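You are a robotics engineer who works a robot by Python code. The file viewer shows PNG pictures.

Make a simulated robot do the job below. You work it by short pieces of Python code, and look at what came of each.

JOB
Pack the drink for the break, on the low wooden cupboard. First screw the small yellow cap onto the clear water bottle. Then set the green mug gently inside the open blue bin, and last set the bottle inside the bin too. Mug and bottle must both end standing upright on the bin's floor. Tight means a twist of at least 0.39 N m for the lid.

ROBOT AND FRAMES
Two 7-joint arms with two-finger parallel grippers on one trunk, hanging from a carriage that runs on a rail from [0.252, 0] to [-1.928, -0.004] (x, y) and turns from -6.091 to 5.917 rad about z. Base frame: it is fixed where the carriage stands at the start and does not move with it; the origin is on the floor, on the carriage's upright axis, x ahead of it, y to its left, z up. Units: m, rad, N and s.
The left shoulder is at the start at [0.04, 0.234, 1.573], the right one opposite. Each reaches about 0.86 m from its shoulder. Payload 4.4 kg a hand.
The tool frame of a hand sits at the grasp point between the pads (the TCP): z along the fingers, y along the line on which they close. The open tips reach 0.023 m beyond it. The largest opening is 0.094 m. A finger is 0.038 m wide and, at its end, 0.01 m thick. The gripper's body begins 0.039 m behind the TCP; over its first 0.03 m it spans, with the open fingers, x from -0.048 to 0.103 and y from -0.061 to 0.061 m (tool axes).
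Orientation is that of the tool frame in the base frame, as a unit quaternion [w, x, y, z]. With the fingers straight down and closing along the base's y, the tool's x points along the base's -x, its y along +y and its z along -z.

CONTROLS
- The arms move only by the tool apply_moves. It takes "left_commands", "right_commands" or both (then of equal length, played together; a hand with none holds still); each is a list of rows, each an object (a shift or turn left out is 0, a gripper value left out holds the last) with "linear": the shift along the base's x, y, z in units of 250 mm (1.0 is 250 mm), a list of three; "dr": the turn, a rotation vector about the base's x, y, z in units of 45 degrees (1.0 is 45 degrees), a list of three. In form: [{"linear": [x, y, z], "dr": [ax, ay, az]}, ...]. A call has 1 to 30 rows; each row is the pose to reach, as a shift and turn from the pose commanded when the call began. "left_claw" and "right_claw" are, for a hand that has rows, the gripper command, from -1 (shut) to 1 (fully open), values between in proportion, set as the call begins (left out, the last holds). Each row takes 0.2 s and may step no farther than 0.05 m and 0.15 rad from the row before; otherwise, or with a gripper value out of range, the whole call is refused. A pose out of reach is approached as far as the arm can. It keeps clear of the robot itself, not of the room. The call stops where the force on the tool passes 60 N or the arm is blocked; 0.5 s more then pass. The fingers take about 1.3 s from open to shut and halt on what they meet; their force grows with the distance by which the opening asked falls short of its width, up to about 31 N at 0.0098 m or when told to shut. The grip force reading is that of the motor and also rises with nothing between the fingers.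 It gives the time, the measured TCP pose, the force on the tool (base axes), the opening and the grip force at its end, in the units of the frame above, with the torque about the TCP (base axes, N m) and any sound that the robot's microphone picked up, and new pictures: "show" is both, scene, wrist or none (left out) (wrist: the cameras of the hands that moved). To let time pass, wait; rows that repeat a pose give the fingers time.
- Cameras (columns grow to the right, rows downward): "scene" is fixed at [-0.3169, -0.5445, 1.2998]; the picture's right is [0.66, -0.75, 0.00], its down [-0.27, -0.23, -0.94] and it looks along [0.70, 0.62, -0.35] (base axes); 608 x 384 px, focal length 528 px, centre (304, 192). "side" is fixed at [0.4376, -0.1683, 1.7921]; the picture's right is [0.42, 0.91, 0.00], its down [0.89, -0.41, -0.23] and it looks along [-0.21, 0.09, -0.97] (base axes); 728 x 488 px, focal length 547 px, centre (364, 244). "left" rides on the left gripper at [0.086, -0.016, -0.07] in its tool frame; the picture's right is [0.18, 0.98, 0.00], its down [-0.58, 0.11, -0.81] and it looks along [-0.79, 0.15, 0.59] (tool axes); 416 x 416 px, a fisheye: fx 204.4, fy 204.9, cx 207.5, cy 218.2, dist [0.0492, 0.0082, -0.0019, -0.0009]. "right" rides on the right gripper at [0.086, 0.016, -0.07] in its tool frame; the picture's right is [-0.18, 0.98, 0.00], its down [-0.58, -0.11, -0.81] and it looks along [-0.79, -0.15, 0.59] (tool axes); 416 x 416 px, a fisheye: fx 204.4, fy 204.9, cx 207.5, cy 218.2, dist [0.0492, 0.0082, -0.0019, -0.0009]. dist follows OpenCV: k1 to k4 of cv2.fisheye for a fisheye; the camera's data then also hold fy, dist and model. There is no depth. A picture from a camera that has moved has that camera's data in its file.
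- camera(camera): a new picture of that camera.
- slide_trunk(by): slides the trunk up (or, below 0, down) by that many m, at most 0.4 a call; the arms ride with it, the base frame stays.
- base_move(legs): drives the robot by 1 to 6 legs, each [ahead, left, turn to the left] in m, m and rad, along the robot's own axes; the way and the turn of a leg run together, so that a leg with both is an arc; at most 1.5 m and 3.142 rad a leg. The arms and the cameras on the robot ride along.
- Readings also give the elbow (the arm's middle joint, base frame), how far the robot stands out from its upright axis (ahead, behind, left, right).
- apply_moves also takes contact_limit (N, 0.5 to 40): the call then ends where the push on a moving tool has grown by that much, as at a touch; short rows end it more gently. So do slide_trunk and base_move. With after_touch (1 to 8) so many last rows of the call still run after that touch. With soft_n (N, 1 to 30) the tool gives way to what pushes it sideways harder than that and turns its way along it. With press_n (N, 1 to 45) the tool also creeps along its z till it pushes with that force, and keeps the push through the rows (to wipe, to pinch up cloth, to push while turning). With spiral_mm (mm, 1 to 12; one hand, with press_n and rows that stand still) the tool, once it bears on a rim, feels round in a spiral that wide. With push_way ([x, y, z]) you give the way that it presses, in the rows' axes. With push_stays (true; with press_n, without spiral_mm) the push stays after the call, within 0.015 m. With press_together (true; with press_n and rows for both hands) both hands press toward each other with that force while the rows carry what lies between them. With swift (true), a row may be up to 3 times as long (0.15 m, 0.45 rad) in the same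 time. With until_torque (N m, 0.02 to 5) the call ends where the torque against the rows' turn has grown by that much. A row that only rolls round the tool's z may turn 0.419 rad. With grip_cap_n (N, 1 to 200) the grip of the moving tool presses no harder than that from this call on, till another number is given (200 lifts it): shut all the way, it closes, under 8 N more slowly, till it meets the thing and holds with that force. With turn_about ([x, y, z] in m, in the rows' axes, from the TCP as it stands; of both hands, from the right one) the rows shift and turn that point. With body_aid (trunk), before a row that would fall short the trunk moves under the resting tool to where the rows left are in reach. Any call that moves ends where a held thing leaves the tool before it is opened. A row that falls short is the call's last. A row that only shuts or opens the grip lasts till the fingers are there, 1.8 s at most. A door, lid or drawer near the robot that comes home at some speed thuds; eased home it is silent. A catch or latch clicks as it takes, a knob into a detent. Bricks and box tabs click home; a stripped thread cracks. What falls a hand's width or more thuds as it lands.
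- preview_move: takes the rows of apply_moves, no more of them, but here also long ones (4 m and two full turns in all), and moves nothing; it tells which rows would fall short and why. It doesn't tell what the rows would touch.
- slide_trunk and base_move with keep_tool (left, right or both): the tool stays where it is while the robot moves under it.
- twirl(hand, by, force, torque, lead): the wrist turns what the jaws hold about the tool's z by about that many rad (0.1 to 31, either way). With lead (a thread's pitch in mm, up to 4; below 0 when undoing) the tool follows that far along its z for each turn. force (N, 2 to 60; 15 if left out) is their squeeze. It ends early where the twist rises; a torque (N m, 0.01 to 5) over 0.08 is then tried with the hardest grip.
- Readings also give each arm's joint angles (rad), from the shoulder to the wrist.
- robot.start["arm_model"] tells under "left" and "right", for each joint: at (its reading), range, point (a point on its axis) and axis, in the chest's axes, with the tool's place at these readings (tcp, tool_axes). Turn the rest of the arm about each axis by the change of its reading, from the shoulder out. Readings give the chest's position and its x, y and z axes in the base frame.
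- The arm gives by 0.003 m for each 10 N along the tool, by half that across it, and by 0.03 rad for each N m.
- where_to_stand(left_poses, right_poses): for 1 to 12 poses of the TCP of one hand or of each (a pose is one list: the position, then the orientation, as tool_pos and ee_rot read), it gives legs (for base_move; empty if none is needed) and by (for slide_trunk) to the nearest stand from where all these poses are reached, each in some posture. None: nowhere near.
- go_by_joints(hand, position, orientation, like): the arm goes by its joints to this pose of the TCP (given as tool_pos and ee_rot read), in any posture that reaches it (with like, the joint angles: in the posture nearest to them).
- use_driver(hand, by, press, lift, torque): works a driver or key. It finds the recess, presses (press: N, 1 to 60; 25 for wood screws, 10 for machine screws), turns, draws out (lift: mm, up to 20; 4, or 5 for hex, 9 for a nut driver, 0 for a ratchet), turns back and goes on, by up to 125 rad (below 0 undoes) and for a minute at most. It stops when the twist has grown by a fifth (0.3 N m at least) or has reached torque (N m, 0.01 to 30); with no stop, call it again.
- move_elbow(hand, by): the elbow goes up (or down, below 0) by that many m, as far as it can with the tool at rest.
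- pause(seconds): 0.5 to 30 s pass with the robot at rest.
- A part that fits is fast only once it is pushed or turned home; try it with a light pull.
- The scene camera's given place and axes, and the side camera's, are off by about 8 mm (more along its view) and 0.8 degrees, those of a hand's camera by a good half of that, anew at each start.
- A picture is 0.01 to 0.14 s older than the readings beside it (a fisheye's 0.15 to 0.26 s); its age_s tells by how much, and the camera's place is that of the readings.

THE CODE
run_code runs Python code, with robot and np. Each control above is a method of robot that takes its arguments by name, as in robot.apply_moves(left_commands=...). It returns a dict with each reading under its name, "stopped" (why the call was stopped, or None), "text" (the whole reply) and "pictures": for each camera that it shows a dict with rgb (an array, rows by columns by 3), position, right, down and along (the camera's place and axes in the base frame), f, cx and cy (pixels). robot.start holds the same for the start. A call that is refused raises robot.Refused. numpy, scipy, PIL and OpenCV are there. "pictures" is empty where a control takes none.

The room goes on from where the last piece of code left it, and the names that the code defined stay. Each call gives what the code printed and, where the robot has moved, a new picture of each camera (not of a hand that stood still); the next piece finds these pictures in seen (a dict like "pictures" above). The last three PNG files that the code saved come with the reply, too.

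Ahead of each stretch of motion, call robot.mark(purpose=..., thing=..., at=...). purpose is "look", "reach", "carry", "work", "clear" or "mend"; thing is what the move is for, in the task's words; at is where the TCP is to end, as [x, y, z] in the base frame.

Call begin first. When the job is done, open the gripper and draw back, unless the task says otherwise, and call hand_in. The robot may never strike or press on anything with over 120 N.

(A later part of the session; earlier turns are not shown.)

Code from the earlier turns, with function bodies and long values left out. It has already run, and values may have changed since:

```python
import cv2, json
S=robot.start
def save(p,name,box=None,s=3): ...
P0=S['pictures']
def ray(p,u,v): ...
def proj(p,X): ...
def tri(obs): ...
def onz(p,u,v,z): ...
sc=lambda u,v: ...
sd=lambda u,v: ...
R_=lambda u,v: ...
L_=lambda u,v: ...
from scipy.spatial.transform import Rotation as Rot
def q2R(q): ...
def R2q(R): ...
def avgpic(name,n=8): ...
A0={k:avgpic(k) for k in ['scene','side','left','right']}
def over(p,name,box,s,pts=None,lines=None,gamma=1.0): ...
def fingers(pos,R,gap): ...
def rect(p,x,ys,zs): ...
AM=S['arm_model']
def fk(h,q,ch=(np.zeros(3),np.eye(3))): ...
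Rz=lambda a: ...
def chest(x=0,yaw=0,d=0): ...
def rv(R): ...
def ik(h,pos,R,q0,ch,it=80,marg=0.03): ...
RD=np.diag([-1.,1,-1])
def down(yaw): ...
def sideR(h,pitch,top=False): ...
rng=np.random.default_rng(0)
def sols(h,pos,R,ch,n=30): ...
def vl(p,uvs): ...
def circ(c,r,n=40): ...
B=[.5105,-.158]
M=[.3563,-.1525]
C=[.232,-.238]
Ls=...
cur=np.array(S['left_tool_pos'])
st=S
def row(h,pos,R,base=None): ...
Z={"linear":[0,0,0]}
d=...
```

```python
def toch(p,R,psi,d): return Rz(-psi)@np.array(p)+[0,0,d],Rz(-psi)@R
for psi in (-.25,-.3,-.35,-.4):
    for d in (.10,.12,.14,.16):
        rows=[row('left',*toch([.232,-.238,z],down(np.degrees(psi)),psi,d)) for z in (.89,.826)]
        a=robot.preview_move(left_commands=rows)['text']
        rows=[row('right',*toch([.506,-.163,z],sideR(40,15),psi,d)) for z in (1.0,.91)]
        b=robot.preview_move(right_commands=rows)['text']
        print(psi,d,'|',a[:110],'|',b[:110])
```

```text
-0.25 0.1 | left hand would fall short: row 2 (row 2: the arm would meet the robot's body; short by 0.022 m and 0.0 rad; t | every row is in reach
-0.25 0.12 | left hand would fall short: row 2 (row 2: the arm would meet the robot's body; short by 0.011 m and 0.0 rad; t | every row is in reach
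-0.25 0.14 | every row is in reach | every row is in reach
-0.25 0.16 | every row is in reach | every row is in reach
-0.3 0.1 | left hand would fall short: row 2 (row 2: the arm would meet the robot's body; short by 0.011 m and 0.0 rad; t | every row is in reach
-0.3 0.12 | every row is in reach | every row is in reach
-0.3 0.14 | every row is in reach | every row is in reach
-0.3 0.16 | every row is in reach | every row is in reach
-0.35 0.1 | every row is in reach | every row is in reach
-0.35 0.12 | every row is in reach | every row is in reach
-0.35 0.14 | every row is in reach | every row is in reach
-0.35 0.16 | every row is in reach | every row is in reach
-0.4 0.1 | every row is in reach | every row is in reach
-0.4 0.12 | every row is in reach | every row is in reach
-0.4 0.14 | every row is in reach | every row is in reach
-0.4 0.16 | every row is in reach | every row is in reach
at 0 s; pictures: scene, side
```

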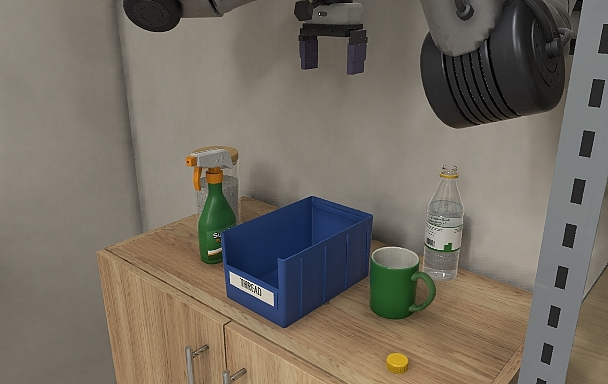

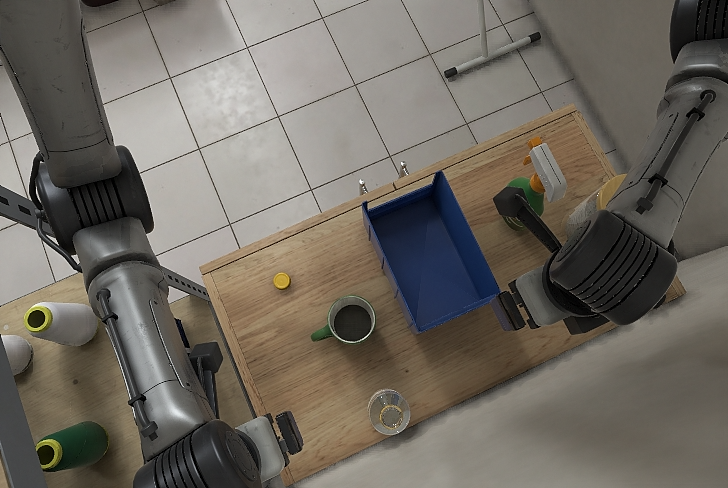

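```python
from scipy.spatial import cKDTree
def boxpts(lo,hi,step=.008):
    g=[np.linspace(a,b,max(2,int(np.ceil((b-a)/step))+1)) for a,b in zip(lo,hi)]
    return np.array(np.meshgrid(*g)).reshape(3,-1).T
def cylpts(a,b,r,n=16,step=.015):
    a=np.array(a,float);b=np.array(b,float);d=b-a;L=np.linalg.norm(d);d/=L
    u=np.cross(d,[.3,.5,.81]);u/=np.linalg.norm(u);v=np.cross(d,u);t=np.linspace(0,2*np.pi,n,endpoint=False)
    ring=np.outer(np.cos(t),u)+np.outer(np.sin(t),v)
    return np.vstack([a+d*s+r*ring for s in np.linspace(0,L,int(L/step)+2)]+[a+.5*r*ring,b+.5*r*ring])
def handpts(h,gap):
    s=1 if h=='right' else -1;g=gap/2
    f=np.vstack([boxpts([-.018,g,0],[.018,g+.01,.023]),boxpts([-.019,g,-.05],[.019,g+.014,.004])])
    Cx=np.array([[-.18*s,.98,0],[-.58,-.11*s,-.81],[-.79,-.15*s,.59]])
    return dict(fing=np.vstack([f,f*[1,-1,1]]),body=np.vstack([boxpts([-.022,-.05,-.095],[.022,.05,-.039],.012),boxpts([-.048,-.02,-.09],[-.02,.02,-.045],.012),cylpts([0,0,-.095],[0,0,-.15],.04)]),
      cam=np.vstack([boxpts([-.013,-.013,-.026],[.013,.013,0])@Cx+[.086,.016*s,-.07],cylpts([.09,.017*s,-.08],[.035,.006*s,-.11],.008,8)]))
def armpts(h,q,ch,gap):
    p,R,pts,ax=fk(h,q,ch);o={k:v@R.T+p for k,v in handpts(h,gap).items()}
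    o['wrist']=cylpts(pts[5]-.045*ax[5],pts[5]+.045*ax[5],.042)
    o['fore']=cylpts(pts[4],pts[5],.042);o['elbow']=cylpts(pts[3]-.052*ax[3],pts[3]+.052*ax[3],.053);o['upper']=cylpts(pts[1],pts[3],.05)
    return o
def sbox(X,lo,hi):
    c=(np.array(lo)+hi)/2;e=(np.array(hi)-lo)/2;q=np.abs(X-c)-e
    return np.linalg.norm(np.maximum(q,0),axis=1)+np.minimum(q.max(1),0)
def scyl(X,c,r,z0,z1):
    q=np.c_[np.hypot(X[:,0]-c[0],X[:,1]-c[1])-r,np.abs(X[:,2]-(z0+z1)/2)-(z1-z0)/2]
    return np.linalg.norm(np.maximum(q,0),axis=1)+np.minimum(q.max(1),0)
B=[.511,-.158];M=[.3565,-.152]
def sbottle(X): return np.min([scyl(X,B,r,.8,z) for r,z in [(.032,.94),(.028,.955),(.023,.97),(.018,1.0),(.0155,1.017)]],0)
def sbin(X):
    Y=(X-[.3065,.011,0])@Rz(-.024)
    return np.min([sbox(Y,[-.115,-.074,.8],[.115,-.069,.925]),sbox(Y,[-.115,.069,.8],[.115,.074,.925]),sbox(Y,[.105,-.074,.8],[.115,.074,.925]),sbox(Y,[-.115,-.074,.8],[-.111,.074,.87])],0)
OB=dict(wall=lambda X:.562-X[:,0],top=lambda X:sbox(X,[.14,-.367,0],[.56,.425,.801]),post=lambda X:sbox(X,[.087,-.47,0],[.127,-.43,2]),post2=lambda X:sbox(X,[.51,-.47,0],[.56,-.43,2]),
  shelf=lambda X:sbox(X,[.09,-1.3,0],[.56,-.432,2]),bin=sbin,mug=lambda X:np.minimum(scyl(X,M,.0405,.8,.897),sbox(X,[M[0]-.008,-.237,.815],[M[0]+.008,-.19,.886])),bottle=sbottle,
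  spray=lambda X:np.minimum(sbox(X,[.225,.188,.94],[.335,.228,1.027]),scyl(X,[.29,.208],.045,.8,.95)),jar=lambda X:scyl(X,[.39,.325],.05,.8,.985))
def clear(h,qs,ch,gap,skip=(),other=None,lim=.06):
    best={}
    T=cKDTree(np.vstack(list(other.values()))) if other else None
    for i,q in enumerate(qs):
        c=ch[i] if isinstance(ch,list) else ch
        for k,X in armpts(h,q,c,gap).items():
            ds={n:f(X).min() for n,f in OB.items() if n not in skip}
            if T: ds['other']=T.query(X)[0].min()
            for n,v in ds.items():
                if v<best.get(n,(lim,))[0]: best[n]=(round(float(v),3),k,i)
    return best
def path(way,step=.03,rot=.12,ease=True,smooth=2):
    # dense poses through the waypoints, corners rounded, eased at the ends
    Ps=[];Rs=[]
    for (p0,R0),(p1,R1) in zip(way[:-1],way[1:]):
        p0=np.array(p0,float);p1=np.array(p1,float);w=Rot.from_matrix(R1@R0.T).as_rotvec()
        n=max(1,int(np.ceil(10*max(np.linalg.norm(p1-p0)/step,np.linalg.norm(w)/rot))))
        for t in np.arange(n)/n: Ps.append(p0+t*(p1-p0));Rs.append(Rot.from_rotvec(t*w).as_matrix()@R0)
    Ps.append(np.array(way[-1][0],float));Rs.append(way[-1][1]);Ps=np.array(Ps);N=len(Ps)-1
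    n=int(np.ceil(N/10))+(2 if ease else 0);v=np.ones(n)
    if ease and n>=4: v[0]=v[-1]=.33;v[1]=v[-2]=.7
    out=[]
    for s in np.cumsum(v)/v.sum():
        i=int(round(s*N));k=min(5*smooth,i,N-i);out.append((Ps[i-k:i+k+1].mean(0),Rs[i]))
    return out
def sim(h,poses,q,ch):
    qs=[]
    for p,R in poses:
        q,e=ik(h,p,R,q,ch,marg=.005);qs.append(q)
        if e>2e-3: print('short',h,p,round(e,3))
    return qs
def pose(h): return np.array(st[h+'_tool_pos']),q2R(st[h+'_ee_rot'])
def chnow(): return np.array(st['chest position']),np.array(st['chest axes']).T
psi=-.35;d=.13;ch0=chest();ch1=chest(0,psi,d)
Lh=toch([.237,-.23,.885],down(0),psi,d);print(Lh[0])
Rh=(np.array([.472,-.185,1.19]),sideR(45,83))
pl=path([pose('left'),Lh]);pr=path([pose('right'),Rh])
ql=sim('left',pl,st['left_joint angles'],ch0);qr=sim('right',pr,st['right_joint angles'],ch0)
print(len(pl),len(pr),ql[-1],qr[-1],fk('left',ql[-1],ch1)[2][3],fk('right',qr[-1],ch1)[2][[3,5]])
print(clear('left',ql,ch0,.07,other=armpts('right',qr[-1],ch0,.08)),clear('right',qr,ch0,.08))
chs=[chest(0,a,0) for a in np.linspace(0,psi,6)]+[ch1]
print(clear('left',[ql[-1]]*7,chs,.07),clear('right',[qr[-1]]*7,chs,.08))
hd=lambda h:np.array([np.cos(np.radians(h)),np.sin(np.radians(h)),0])
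G=np.array(B+[.91])-.008*hd(40)
p2=path([fk('right',qr[-1],ch1)[:2],(G-.065*hd(40)+[0,0,.075],sideR(40,20)),(G,sideR(40,15))])
q2=sim('right',p2,qr[-1],ch1);print(q2[-1],fk('right',q2[-1],ch1)[2][3],clear('right',q2,ch1,.078))
G2=np.array([.465,-.2,.91])-.008*hd(55)
q3=sim('right',path([(G,sideR(40,15)),(G2,sideR(55,15))],.01),q2[-1],ch1);print(q3[-1],fk('right',q3[-1],ch1)[2][3],clear('right',q3,ch1,.064,skip=['bottle']))
```

```text
[ 0.301 -0.135  1.015]
12 9 [ 0.364 -0.109 -1.255  1.272  0.312 -1.495  1.566] [ 0.323  0.303 -0.396  1.843  0.473 -1.887 -0.272] [0.226 0.092 1.101] [[ 0.056 -0.377  1.11 ]
 [ 0.362 -0.344  1.221]]
{'other': (0.052, 'wrist', 9)} {'wall': (0.038, 'fing', 8), 'shelf': (0.013, 'elbow', 0), 'post': (0.015, 'elbow', 0)}
{} {'wall': (0.038, 'fing', 0), 'post': (-0.008, 'elbow', 4), 'shelf': (-0.006, 'elbow', 4)}
[ 0.27  -0.071 -0.281  0.948  1.568 -0.73  -1.797] [ 0.09  -0.245  1.091] {'shelf': (-0.002, 'elbow', 0), 'post': (-0.005, 'elbow', 0), 'bottle': (0.007, 'fing', 14), 'wall': (0.005, 'fing', 14), 'mug': (0.002, 'cam', 11), 'top': (0.016, 'cam', 14)}
[ 0.287  0.069 -0.316  0.965  1.629 -1.027 -1.824] [ 0.078 -0.295  1.092] {'wall': (0.011, 'fing', 0), 'mug': (0.02, 'cam', 3), 'top': (0.016, 'cam', 8), 'shelf': (0.053, 'wrist', 8)}
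at 0 s; pictures: none, as the robot has not moved
```

```python
OB['wall']=lambda X:.565-X[:,0]
RR=sideR(52,35);Rp=np.array([.385,-.225,1.335])+.162*RR[:,2];print(Rp)
ss=sols('right',Rp,RR,ch0,40)
for q,e in ss:
    if -.32<e[1]<-.24: print(q,e)
q,e=min([s for s in ss if s[0][5]<0],key=lambda s:abs(s[1][1]+.28));qpre=q
q0=np.array(st['right_joint angles']);qq=[q0+t*(q-q0) for t in np.linspace(0,1,13)]
print(q,clear('right',qq,ch0,.094,other=armpts('left',st['left_joint angles'],ch0,.094)))
print(np.array([fk('right',a,ch0)[0] for a in qq[::2]]))
print(clear('right',[q]*7,chs,.094),fk('right',q,ch1)[0],fk('right',q,ch1)[2][[3,5]])
print(clear('left',ql,ch0,.07,other=armpts('right',q,ch0,.094)))
```

```text
[ 0.467 -0.12   1.242]
[ 0.073  0.243 -0.217  2.049  0.774 -1.216 -0.532] [ 0.097 -0.318  1.211]
[ 0.069  0.224 -0.202  2.049  0.769 -1.232 -0.549] [ 0.096 -0.311  1.209]
[ 0.067  0.216 -0.195  2.049  0.767 -1.238 -0.555] [ 0.095 -0.309  1.209]
[ 0.056  0.147 -0.141  2.049  0.747 -1.292 -0.615] [ 0.092 -0.285  1.204]
[ 0.051  0.113 -0.114  2.049  0.737 -1.318 -0.645] [ 0.09  -0.273  1.202]
[ 0.05   0.105 -0.108  2.049  0.734 -1.325 -0.652] [ 0.09  -0.27   1.202]
[ 0.047  0.075 -0.085  2.049  0.724 -1.348 -0.678] [ 0.089 -0.26   1.201]
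[ 0.056  0.147 -0.141  2.049  0.747 -1.292 -0.615] {'shelf': (0.013, 'elbow', 0), 'wall': (0.033, 'fing', 10), 'post': (0.015, 'elbow', 0), 'other': (0.057, 'fing', 12)}
[[ 0.462 -0.316  1.182]
 [ 0.468 -0.281  1.18 ]
 [ 0.472 -0.246  1.183]
 [ 0.474 -0.211  1.191]
 [ 0.473 -0.178  1.203]
 [ 0.471 -0.147  1.221]
 [ 0.467 -0.12   1.242]]
{'wall': (0.035, 'fing', 0), 'shelf': (0.029, 'wrist', 6)} [ 0.397 -0.273  1.112] [[-0.012 -0.299  1.074]
 [ 0.285 -0.343  1.205]]
{'other': (0.004, 'wrist', 6)}
at 0 s; pictures: none, as the robot has not moved
```

```python
RR=sideR(38,40);Rp=np.array([.375,-.225,1.345])+.162*RR[:,2];print(Rp)
ss=sols('right',Rp,RR,ch0,40)
q,e=min([s for s in ss if s[0][5]<0],key=lambda s:abs(s[1][1]+.28));qpre=q
qq=[q0+t*(q-q0) for t in np.linspace(0,1,13)]
print(q,clear('right',qq,ch0,.094,other=armpts('left',st['left_joint angles'],ch0,.094)))
print(clear('right',[q]*7,chs,.094),fk('right',q,ch1)[0],fk('right',q,ch1)[2][[3,5]])
pl=path([pose('left'),([.34,-.04,1.05],down(12)),Lh]);ql=sim('left',pl,st['left_joint angles'],ch0)
print(clear('left',ql,chest(0,psi,0),.07,other=armpts('right',q,chest(0,psi,0),.094)))
```

```text
[ 0.473 -0.149  1.241]
[ 0.04   0.13  -0.123  2.099  0.517 -1.316 -0.405] {'shelf': (0.013, 'elbow', 0), 'wall': (0.034, 'fing', 11), 'post': (0.015, 'elbow', 0)}
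{'wall': (0.034, 'fing', 0), 'shelf': (0.036, 'wrist', 5)} [ 0.393 -0.302  1.111] [[-0.015 -0.292  1.072]
 [ 0.275 -0.34   1.215]]
{'other': (0.041, 'wrist', 12)}
at 0 s; pictures: none, as the robot has not moved
```

```python
def show(r,hs=('left','right')):
    global st
    st=r;print('t',r['time_s'],'stopped',r['stopped'],'chest',r['chest position'],r['robot x, y, heading'])
    for h in hs:
        print(' ',h,*[f"{k}={r[h+'_'+k]}" for k in ('tool_pos','ee_rot','force','torque','finger_gap','grip_force','joint angles','elbow')])
    ex=[l for l in r['text'].split('\n') if l.split(':')[0] not in S]
    if ex: print('  ',ex)
robot.mark(purpose='reach',thing='clear water bottle',at=[float(v) for v in Rp])
show(robot.go_by_joints(hand='right',position=[float(v) for v in Rp],orientation=R2q(RR),like=[float(v) for v in qpre]))
print(clear('right',[st['right_joint angles']]*7,chs,.094),clear('left',[st['left_joint angles']]*6,chs[:6],.094))
```

```text
t 1.2 stopped stopped (right hand): the arm was blocked (forearm on something outside); the commanded pose is now the measured one chest [-0.0003, -0.0, 1.5726] [0.0003, 0.0026, 0.002]
  left tool_pos=[0.4452, 0.0565, 1.1891] ee_rot=[0.001, 0.0, 1.0, 0.0] force=[0.2, -0.9, -0.1] torque=[-0.02, -0.03, -0.01] finger_gap=0.0938 grip_force=0.1 joint angles=[0.661, 0.328, -1.03, 1.761, 0.744, -1.812, 1.082] elbow=[0.2744, 0.331, 1.2953]
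  right tool_pos=[0.4822, -0.2955, 1.1913] ee_rot=[0.088, -0.051, 0.995, -0.002] force=[0.0, -0.4, 0.8] torque=[0.01, -0.05, 0.0] finger_gap=0.0941 grip_force=0.0 joint angles=[0.241, 0.375, -0.166, 1.847, 0.401, -1.829, 0.157] elbow=[0.1554, -0.3658, 1.2414]
   ['the right forearm leant on something, up to 17 N', 'stops so far: 1', 'stopped (right hand): the arm was blocked (forearm on something outside); the commanded pose is now the measured one']
{'wall': (0.042, 'body', 0), 'shelf': (-0.074, 'fing', 5), 'post': (-0.017, 'fore', 5), 'post2': (0.051, 'fing', 1)} {'wall': (0.059, 'wrist', 1)}
at 1 s; pictures: scene, right, side
```

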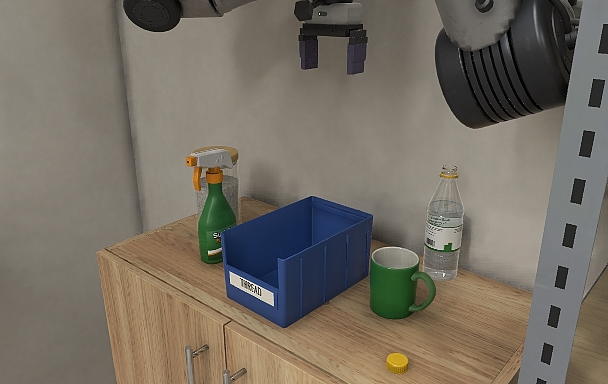

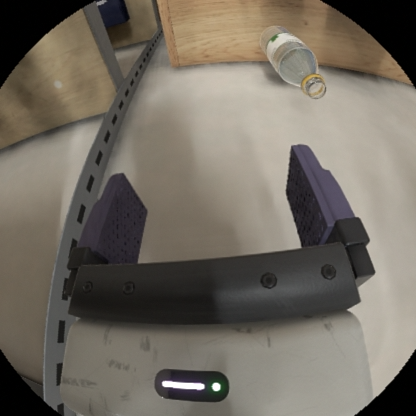

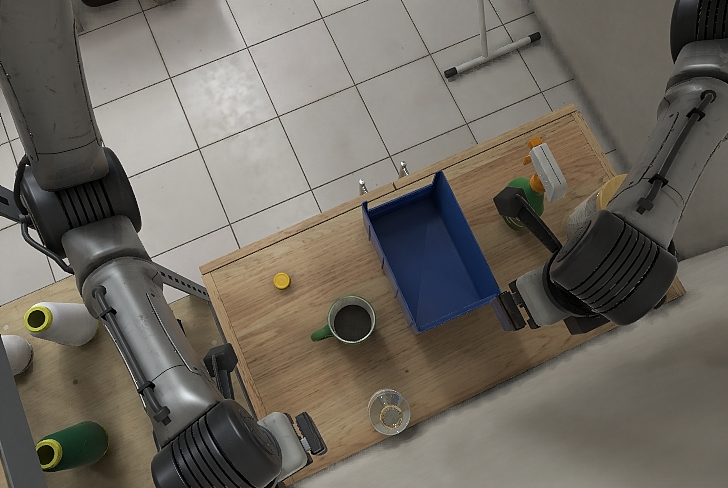

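```python
qc=np.array(st['right_joint angles'])
ss2=sols('right',*pose('right'),chnow(),40)
for q,e in ss2:
    if e[1]>-.38 and q[5]<0: print(q,e.round(4))
dq=qc-q0
print('direction match:',[(s[0],s[1]) for s in sorted(ss,key=lambda s:-np.dot(s[0]-q0,dq)/np.linalg.norm(s[0]-q0))[:1]])
robot.mark(purpose='mend',thing='right elbow off the shelf post',at=st['right_tool_pos'])
show(robot.move_elbow(hand='right',by=-0.02),['right'])
```

```text
[ 0.251  0.411 -0.2    1.846  0.436 -1.815  0.196] [ 0.155 -0.378  1.245]
[ 0.25   0.405 -0.194  1.846  0.43  -1.818  0.19 ] [ 0.155 -0.376  1.244]
[ 0.248  0.397 -0.185  1.846  0.421 -1.822  0.18 ] [ 0.155 -0.374  1.243]
[ 0.247  0.39  -0.179  1.846  0.415 -1.825  0.174] [ 0.155 -0.372  1.242]
[ 0.243  0.372 -0.161  1.846  0.397 -1.833  0.154] [ 0.154 -0.366  1.24 ]
[ 0.242  0.365 -0.154  1.846  0.389 -1.836  0.145] [ 0.154 -0.363  1.239]
[ 0.24   0.351 -0.141  1.846  0.376 -1.842  0.131] [ 0.154 -0.359  1.237]
[ 0.236  0.324 -0.115  1.846  0.347 -1.853  0.1  ] [ 0.153 -0.35   1.234]
[ 0.231  0.27  -0.066  1.846  0.292 -1.873  0.04 ] [ 0.153 -0.332  1.228]
[ 0.23   0.251 -0.048  1.846  0.271 -1.878  0.018] [ 0.153 -0.326  1.226]
[ 0.229  0.205 -0.006  1.846  0.221 -1.891 -0.036] [ 0.153 -0.31   1.222]
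[ 0.232  0.108  0.08   1.846  0.115 -1.91  -0.15 ] [ 0.156 -0.277  1.218]
[ 0.233  0.093  0.093  1.846  0.098 -1.911 -0.168] [ 0.156 -0.272  1.217]
[ 0.252 -0.032  0.206  1.846 -0.045 -1.915 -0.32 ] [ 0.163 -0.229  1.218]
[ 0.266 -0.089  0.259  1.846 -0.11  -1.91  -0.39 ] [ 0.167 -0.209  1.22 ]
[ 0.285 -0.152  0.32   1.846 -0.183 -1.899 -0.468] [ 0.173 -0.187  1.224]
[ 0.32  -0.241  0.412  1.846 -0.286 -1.874 -0.579] [ 0.182 -0.157  1.233]
[ 0.353 -0.307  0.488  1.846 -0.363 -1.847 -0.662] [ 0.191 -0.135  1.243]
[ 0.364 -0.327  0.511  1.846 -0.385 -1.838 -0.686] [ 0.193 -0.129  1.246]
[ 0.366 -0.33   0.516  1.846 -0.39  -1.836 -0.691] [ 0.194 -0.127  1.247]
[ 0.37  -0.336  0.523  1.846 -0.396 -1.833 -0.698] [ 0.195 -0.126  1.248]
direction match: [(array([ 0.242,  0.633, -0.602,  2.099,  0.558, -0.995,  0.164]), array([ 0.14 , -0.442,  1.276]))]
t 2.2 stopped None chest [-0.0005, -0.0002, 1.573] [0.0003, 0.0026, 0.002]
  right tool_pos=[0.482, -0.2955, 1.1906] ee_rot=[0.087, -0.051, 0.995, -0.002] force=[0.5, 0.4, 0.6] torque=[-0.04, 0.02, 0.0] finger_gap=0.0941 grip_force=0.1 joint angles=[0.225, 0.211, -0.012, 1.847, 0.23, -1.887, -0.03] elbow=[0.1528, -0.312, 1.2226]
   ['stops so far: 1']
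at 2 s; pictures: scene, side
```

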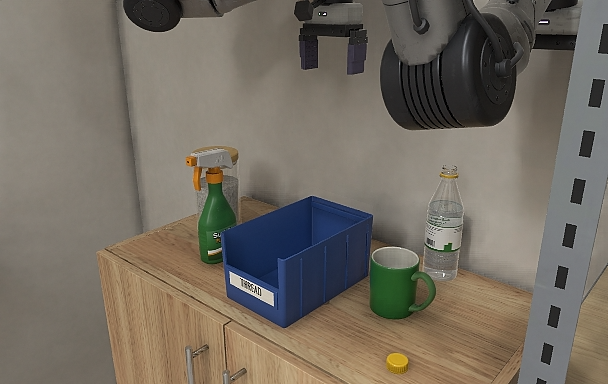

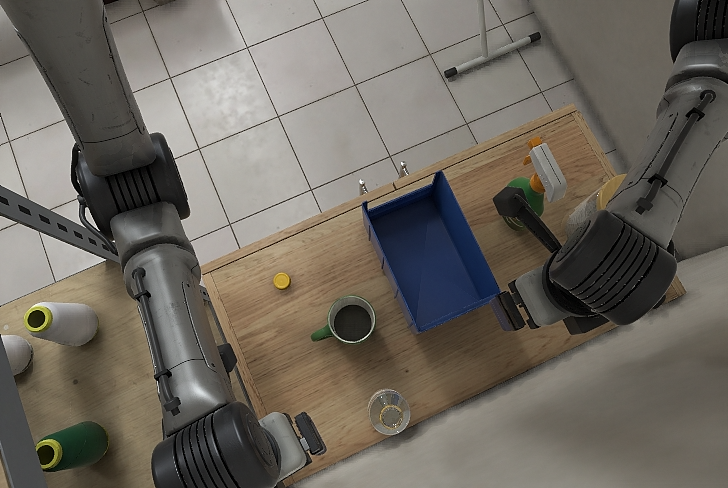

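```python
CMD={h:pose(h) for h in ('left','right')}
def go(left=None,right=None,**kw):
    ps={h:p for h,p in (('left',left),('right',right)) if p}
    n=max(len(p) for p in ps.values());a={}
    for h,p in ps.items():
        p=p+[p[-1]]*(n-len(p));a[h+'_commands']=[row(h,x,R,CMD[h]) for x,R in p]
    r=robot.apply_moves(**a,**kw);show(r,list(ps))
    for h,p in ps.items():
        bad=r['stopped'] or 'short' in r['text'] or 'commanded pose' in r['text'] or any(k in kw for k in('press_n','soft_n'))
        CMD[h]=pose(h) if bad else (np.array(p[-1][0]),p[-1][1])
        print('   err',h,(pose(h)[0]-p[-1][0]).round(4),Rot.from_matrix(pose(h)[1]@p[-1][1].T).as_rotvec().round(4))
    return r
for hh,pp in [(0,45),(10,45),(20,45),(38,40)]:
    RR=sideR(hh,pp);Rp=np.array([.37,-.215,1.345])+.162*RR[:,2]
    pr=path([pose('right'),(Rp,RR)]);qr=sim('right',pr,st['right_joint angles'],chnow())
    print(hh,Rp,len(pr),qr[-1],np.array([fk('right',q,ch0)[2][3][1] for q in qr]),clear('right',qr,ch0,.094))
RR=sideR(10,45);Rp=np.array([.37,-.215,1.345])+.162*RR[:,2]
pr=path([pose('right'),(Rp,RR)]);qr=sim('right',pr,st['right_joint angles'],chnow())
robot.mark(purpose='reach',thing='clear water bottle',at=[float(v) for v in Rp])
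print('expect',qr[2]);go(right=pr[:3])
```

```text
0 [ 0.485 -0.215  1.23 ] 8 [ 0.024  0.063 -0.105  2.11  -0.028 -1.347  0.125] [-0.309 -0.303 -0.295 -0.285 -0.275 -0.266 -0.258 -0.255] {'wall': (0.043, 'body', 0)}
10 [ 0.483 -0.195  1.23 ] 8 [ 0.026  0.081 -0.118  2.11   0.103 -1.339 -0.006] [-0.309 -0.303 -0.295 -0.287 -0.278 -0.27  -0.264 -0.261] {'wall': (0.043, 'body', 0)}
20 [ 0.478 -0.176  1.23 ] 8 [ 0.029  0.099 -0.132  2.11   0.233 -1.344 -0.137] [-0.31  -0.303 -0.296 -0.288 -0.281 -0.274 -0.269 -0.267] {'wall': (0.04, 'fing', 7), 'post': (0.06, 'elbow', 0)}
38 [ 0.468 -0.139  1.241] 10 [ 0.032  0.119 -0.147  2.11   0.491 -1.312 -0.389] [-0.31  -0.306 -0.3   -0.295 -0.289 -0.285 -0.281 -0.277 -0.275 -0.274] {'wall': (0.039, 'fing', 9), 'post': (0.059, 'elbow', 0)}
expect [ 0.161  0.167 -0.034  1.962  0.201 -1.737 -0.014]
t 3.3 stopped None chest [-0.0004, -0.0002, 1.573] [0.0003, 0.0026, 0.002]
  right tool_pos=[0.481, -0.2639, 1.2049] ee_rot=[0.187, -0.063, 0.98, 0.01] force=[-0.5, 0.1, 0.6] torque=[-0.02, 0.02, -0.01] finger_gap=0.0941 grip_force=0.1 joint angles=[0.154, 0.171, -0.031, 1.969, 0.206, -1.733, -0.014] elbow=[0.1265, -0.3014, 1.2136]
   ["right joints allow a turn about the tool's z of: [1.047, -4.014]", 'stops so far: 1']
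   err right [-0.001 -0.001  0.001] [ 0.    -0.003  0.004]
at 3 s; pictures: scene, right, side
```

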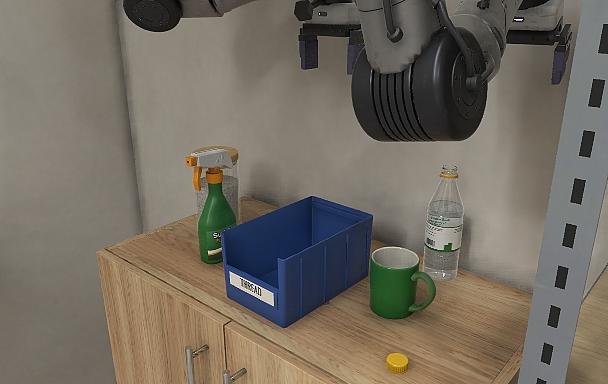

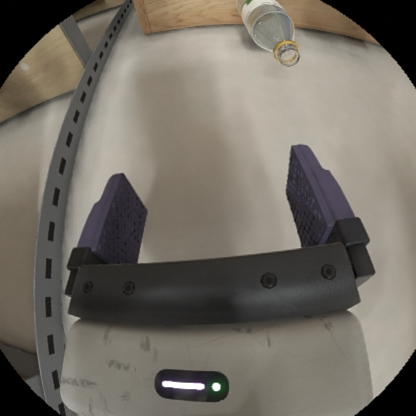

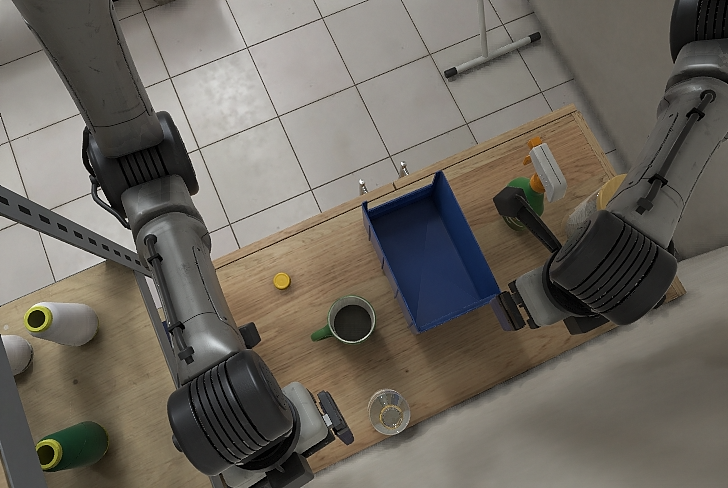

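```python
claw=lambda g:float(2*g/.094-1)
RR=sideR(38,40);Rp=np.array([.37,-.218,1.345])+.162*RR[:,2]
pr=path([CMD['right'],(Rp,RR)]);qr=sim('right',pr,st['right_joint angles'],chnow())
pl=path([CMD['left'],([.34,-.04,1.05],down(12)),Lh]);ql=sim('left',pl,st['left_joint angles'],chnow())
cl=[clear('left',[a],ch0,.094,other=armpts('right',qr[min(i,len(qr)-1)],ch0,.094)) for i,a in enumerate(ql)]
print(cl,clear('right',qr,ch0,.094))
assert all(v[0]>.025 for c in cl for v in c.values())
print(robot.preview_move(left_commands=[row('left',*p) for p in pl],right_commands=[row('right',*pr[min(i,len(pr)-1)]) for i in range(len(pl))])['text'])
robot.mark(purpose='reach',thing='small yellow cap',at=[.237,-.23,.885])
go(left=pl,right=pr,left_claw=claw(.055),right_claw=claw(.080))
print(ql[-1],qr[-1])
print(clear('right',[st['right_joint angles']]*7,chs,.08),clear('left',[st['left_joint angles']]*7,chs,.055,lim=.09))
```

```text
[{}, {}, {}, {}, {}, {}, {}, {'other': (0.049, 'wrist', 0)}, {'other': (0.039, 'wrist', 0)}, {'other': (0.04, 'wrist', 0)}, {'other': (0.047, 'wrist', 0)}, {'other': (0.038, 'wrist', 0)}, {'other': (0.033, 'wrist', 0)}] {'wall': (0.039, 'fing', 8)}
every row is in reach
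t 6.4 stopped None chest [-0.0005, -0.0, 1.5728] [0.0003, 0.0026, 0.002]
  left tool_pos=[0.3028, -0.1345, 1.0144] ee_rot=[0.0, -0.176, 0.984, 0.002] force=[0.6, 1.1, 0.0] torque=[0.04, 0.01, -0.02] finger_gap=0.0552 grip_force=0.1 joint angles=[0.351, -0.115, -1.234, 1.264, 0.291, -1.497, 1.55] elbow=[0.1755, 0.1618, 1.2303]
  right tool_pos=[0.4681, -0.1408, 1.2408] ee_rot=[0.4, -0.296, 0.856, 0.139] force=[-0.9, -0.2, 0.1] torque=[0.01, -0.02, 0.02] finger_gap=0.0801 grip_force=0.1 joint angles=[0.037, 0.152, -0.161, 2.11, 0.51, -1.297, -0.365] elbow=[0.0829, -0.286, 1.2045]
   ["left joints allow a turn about the tool's z of: [5.236, -0.524]", "right joints allow a turn about the tool's z of: [0.873, -5.061]", 'stops so far: 1']
   err left [ 0.001  0.    -0.001] [0.004 0.001 0.004]
   err right [ 0.     0.001 -0.   ] [ 0.002 -0.001  0.003]
[ 0.357 -0.111 -1.243  1.27   0.303 -1.497  1.556] [ 0.034  0.15  -0.16   2.11   0.505 -1.298 -0.364]
{'wall': (0.042, 'fing', 0), 'shelf': (0.045, 'wrist', 6)} {'bin': (0.072, 'fing', 0), 'top': (0.059, 'fing', 6), 'mug': (0.06, 'body', 6), 'spray': (0.067, 'elbow', 6)}
at 6 s; pictures: scene, right, left, side
```

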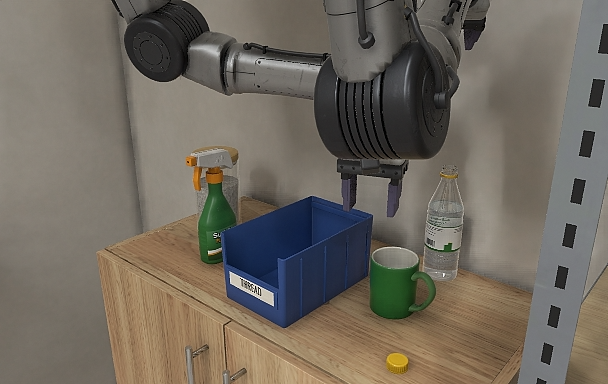

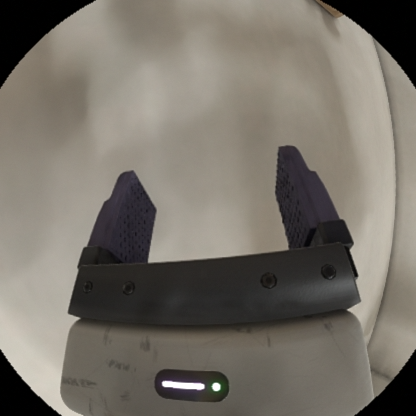

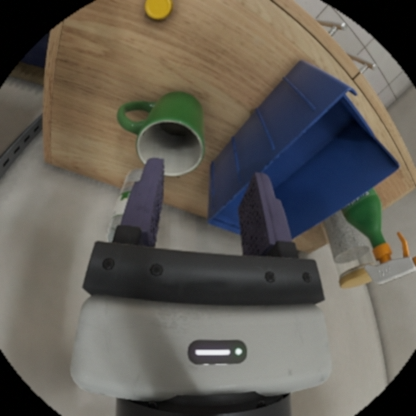

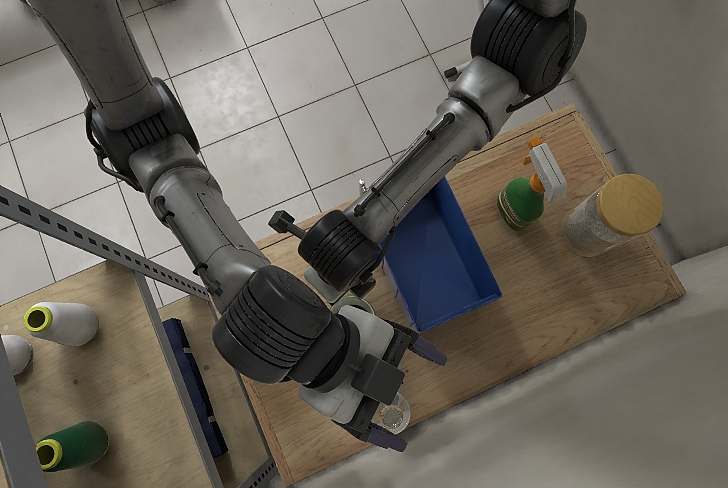

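```python
A1={k:avgpic(k,6) for k in ['scene','side','left']};S1=st
show(robot.base_move(legs=[[0,0,psi]]))
c,Cc=chnow();chd=[(c-[0,0,z],Cc) for z in (0,.065,.13)]
a=clear('right',[st['right_joint angles']]*3,chd,.08);b=clear('left',[st['left_joint angles']]*3,chd,.055);print(a,b)
assert st['stopped'] is None and all(v[0]>.025 for v in list(a.values())+list(b.values()))
A2={k:avgpic(k,6) for k in ['scene','side','left']};S2=st
show(robot.slide_trunk(by=-0.13))
CMD={h:pose(h) for h in ('left','right')}
A3={k:avgpic(k,6) for k in ['scene','side','left','right']};S3=st
```

```text
t 8.0 stopped None chest [-0.0004, -0.0001, 1.5728] [0.0042, 0.0024, -0.359]
  left tool_pos=[0.2372, -0.2317, 1.0142] ee_rot=[0.001, 0.004, 1.0, 0.001] force=[-0.4, 0.3, 0.2] torque=[0.01, 0.04, 0.01] finger_gap=0.0552 grip_force=0.1 joint angles=[0.351, -0.115, -1.234, 1.265, 0.293, -1.497, 1.55] elbow=[0.2216, 0.0892, 1.2295]
  right tool_pos=[0.3892, -0.2957, 1.2415] ee_rot=[0.417, -0.139, 0.896, 0.065] force=[-0.4, 0.5, 0.2] torque=[0.02, -0.02, -0.02] finger_gap=0.0801 grip_force=0.1 joint angles=[0.037, 0.154, -0.161, 2.11, 0.51, -1.295, -0.365] elbow=[-0.0225, -0.3018, 1.2012]
   ['stops so far: 1']
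{'shelf': (0.042, 'wrist', 0)} {'top': (0.06, 'fing', 2)}
t 10.1 stopped None chest [-0.0002, 0.001, 1.444] [0.0042, 0.0024, -0.359]
  left tool_pos=[0.2359, -0.232, 0.8848] ee_rot=[0.001, 0.004, 1.0, 0.001] force=[0.2, -0.1, -0.7] torque=[-0.03, 0.01, 0.02] finger_gap=0.0552 grip_force=0.0 joint angles=[0.351, -0.115, -1.234, 1.267, 0.293, -1.499, 1.55] elbow=[0.2214, 0.0884, 1.1008]
  right tool_pos=[0.3904, -0.2964, 1.1125] ee_rot=[0.417, -0.139, 0.896, 0.065] force=[-0.1, 0.6, 0.2] torque=[0.0, -0.01, 0.02] finger_gap=0.0801 grip_force=0.2 joint angles=[0.037, 0.15, -0.161, 2.11, 0.508, -1.299, -0.367] elbow=[-0.0189, -0.2996, 1.0729]
   ['stops so far: 1']
at 10 s; pictures: scene, right, left, side
```

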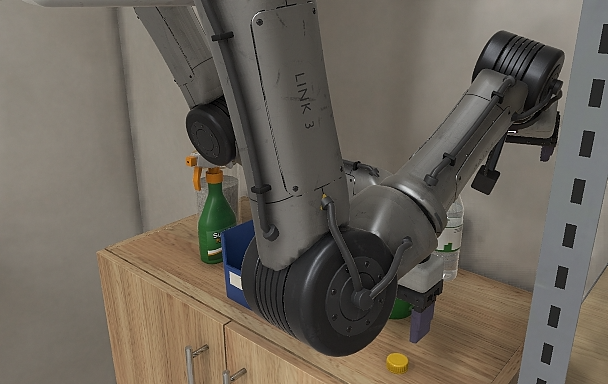

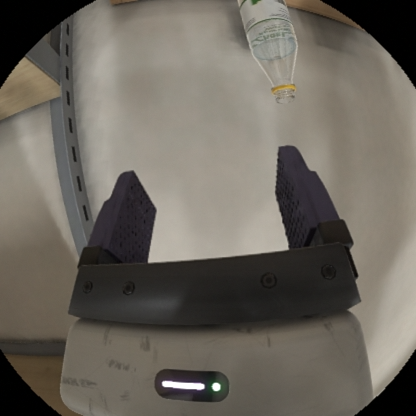

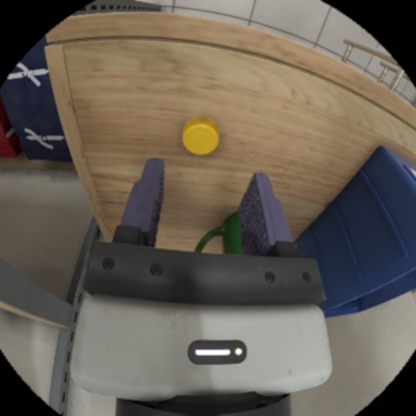

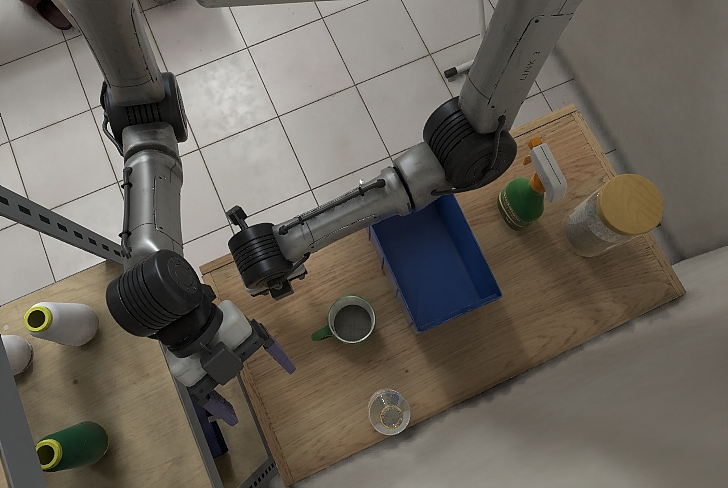

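```python
over(A1['left'],'a.png',(100,0,416,260),5,gamma=.7)
over(A2['left'],'b.png',(40,0,416,260),4,gamma=.7)
over(A3['left'],'c.png',(110,100,310,260),8,gamma=.7)
```

```text
at 10 s; pictures: a.png, b.png, c.png
```

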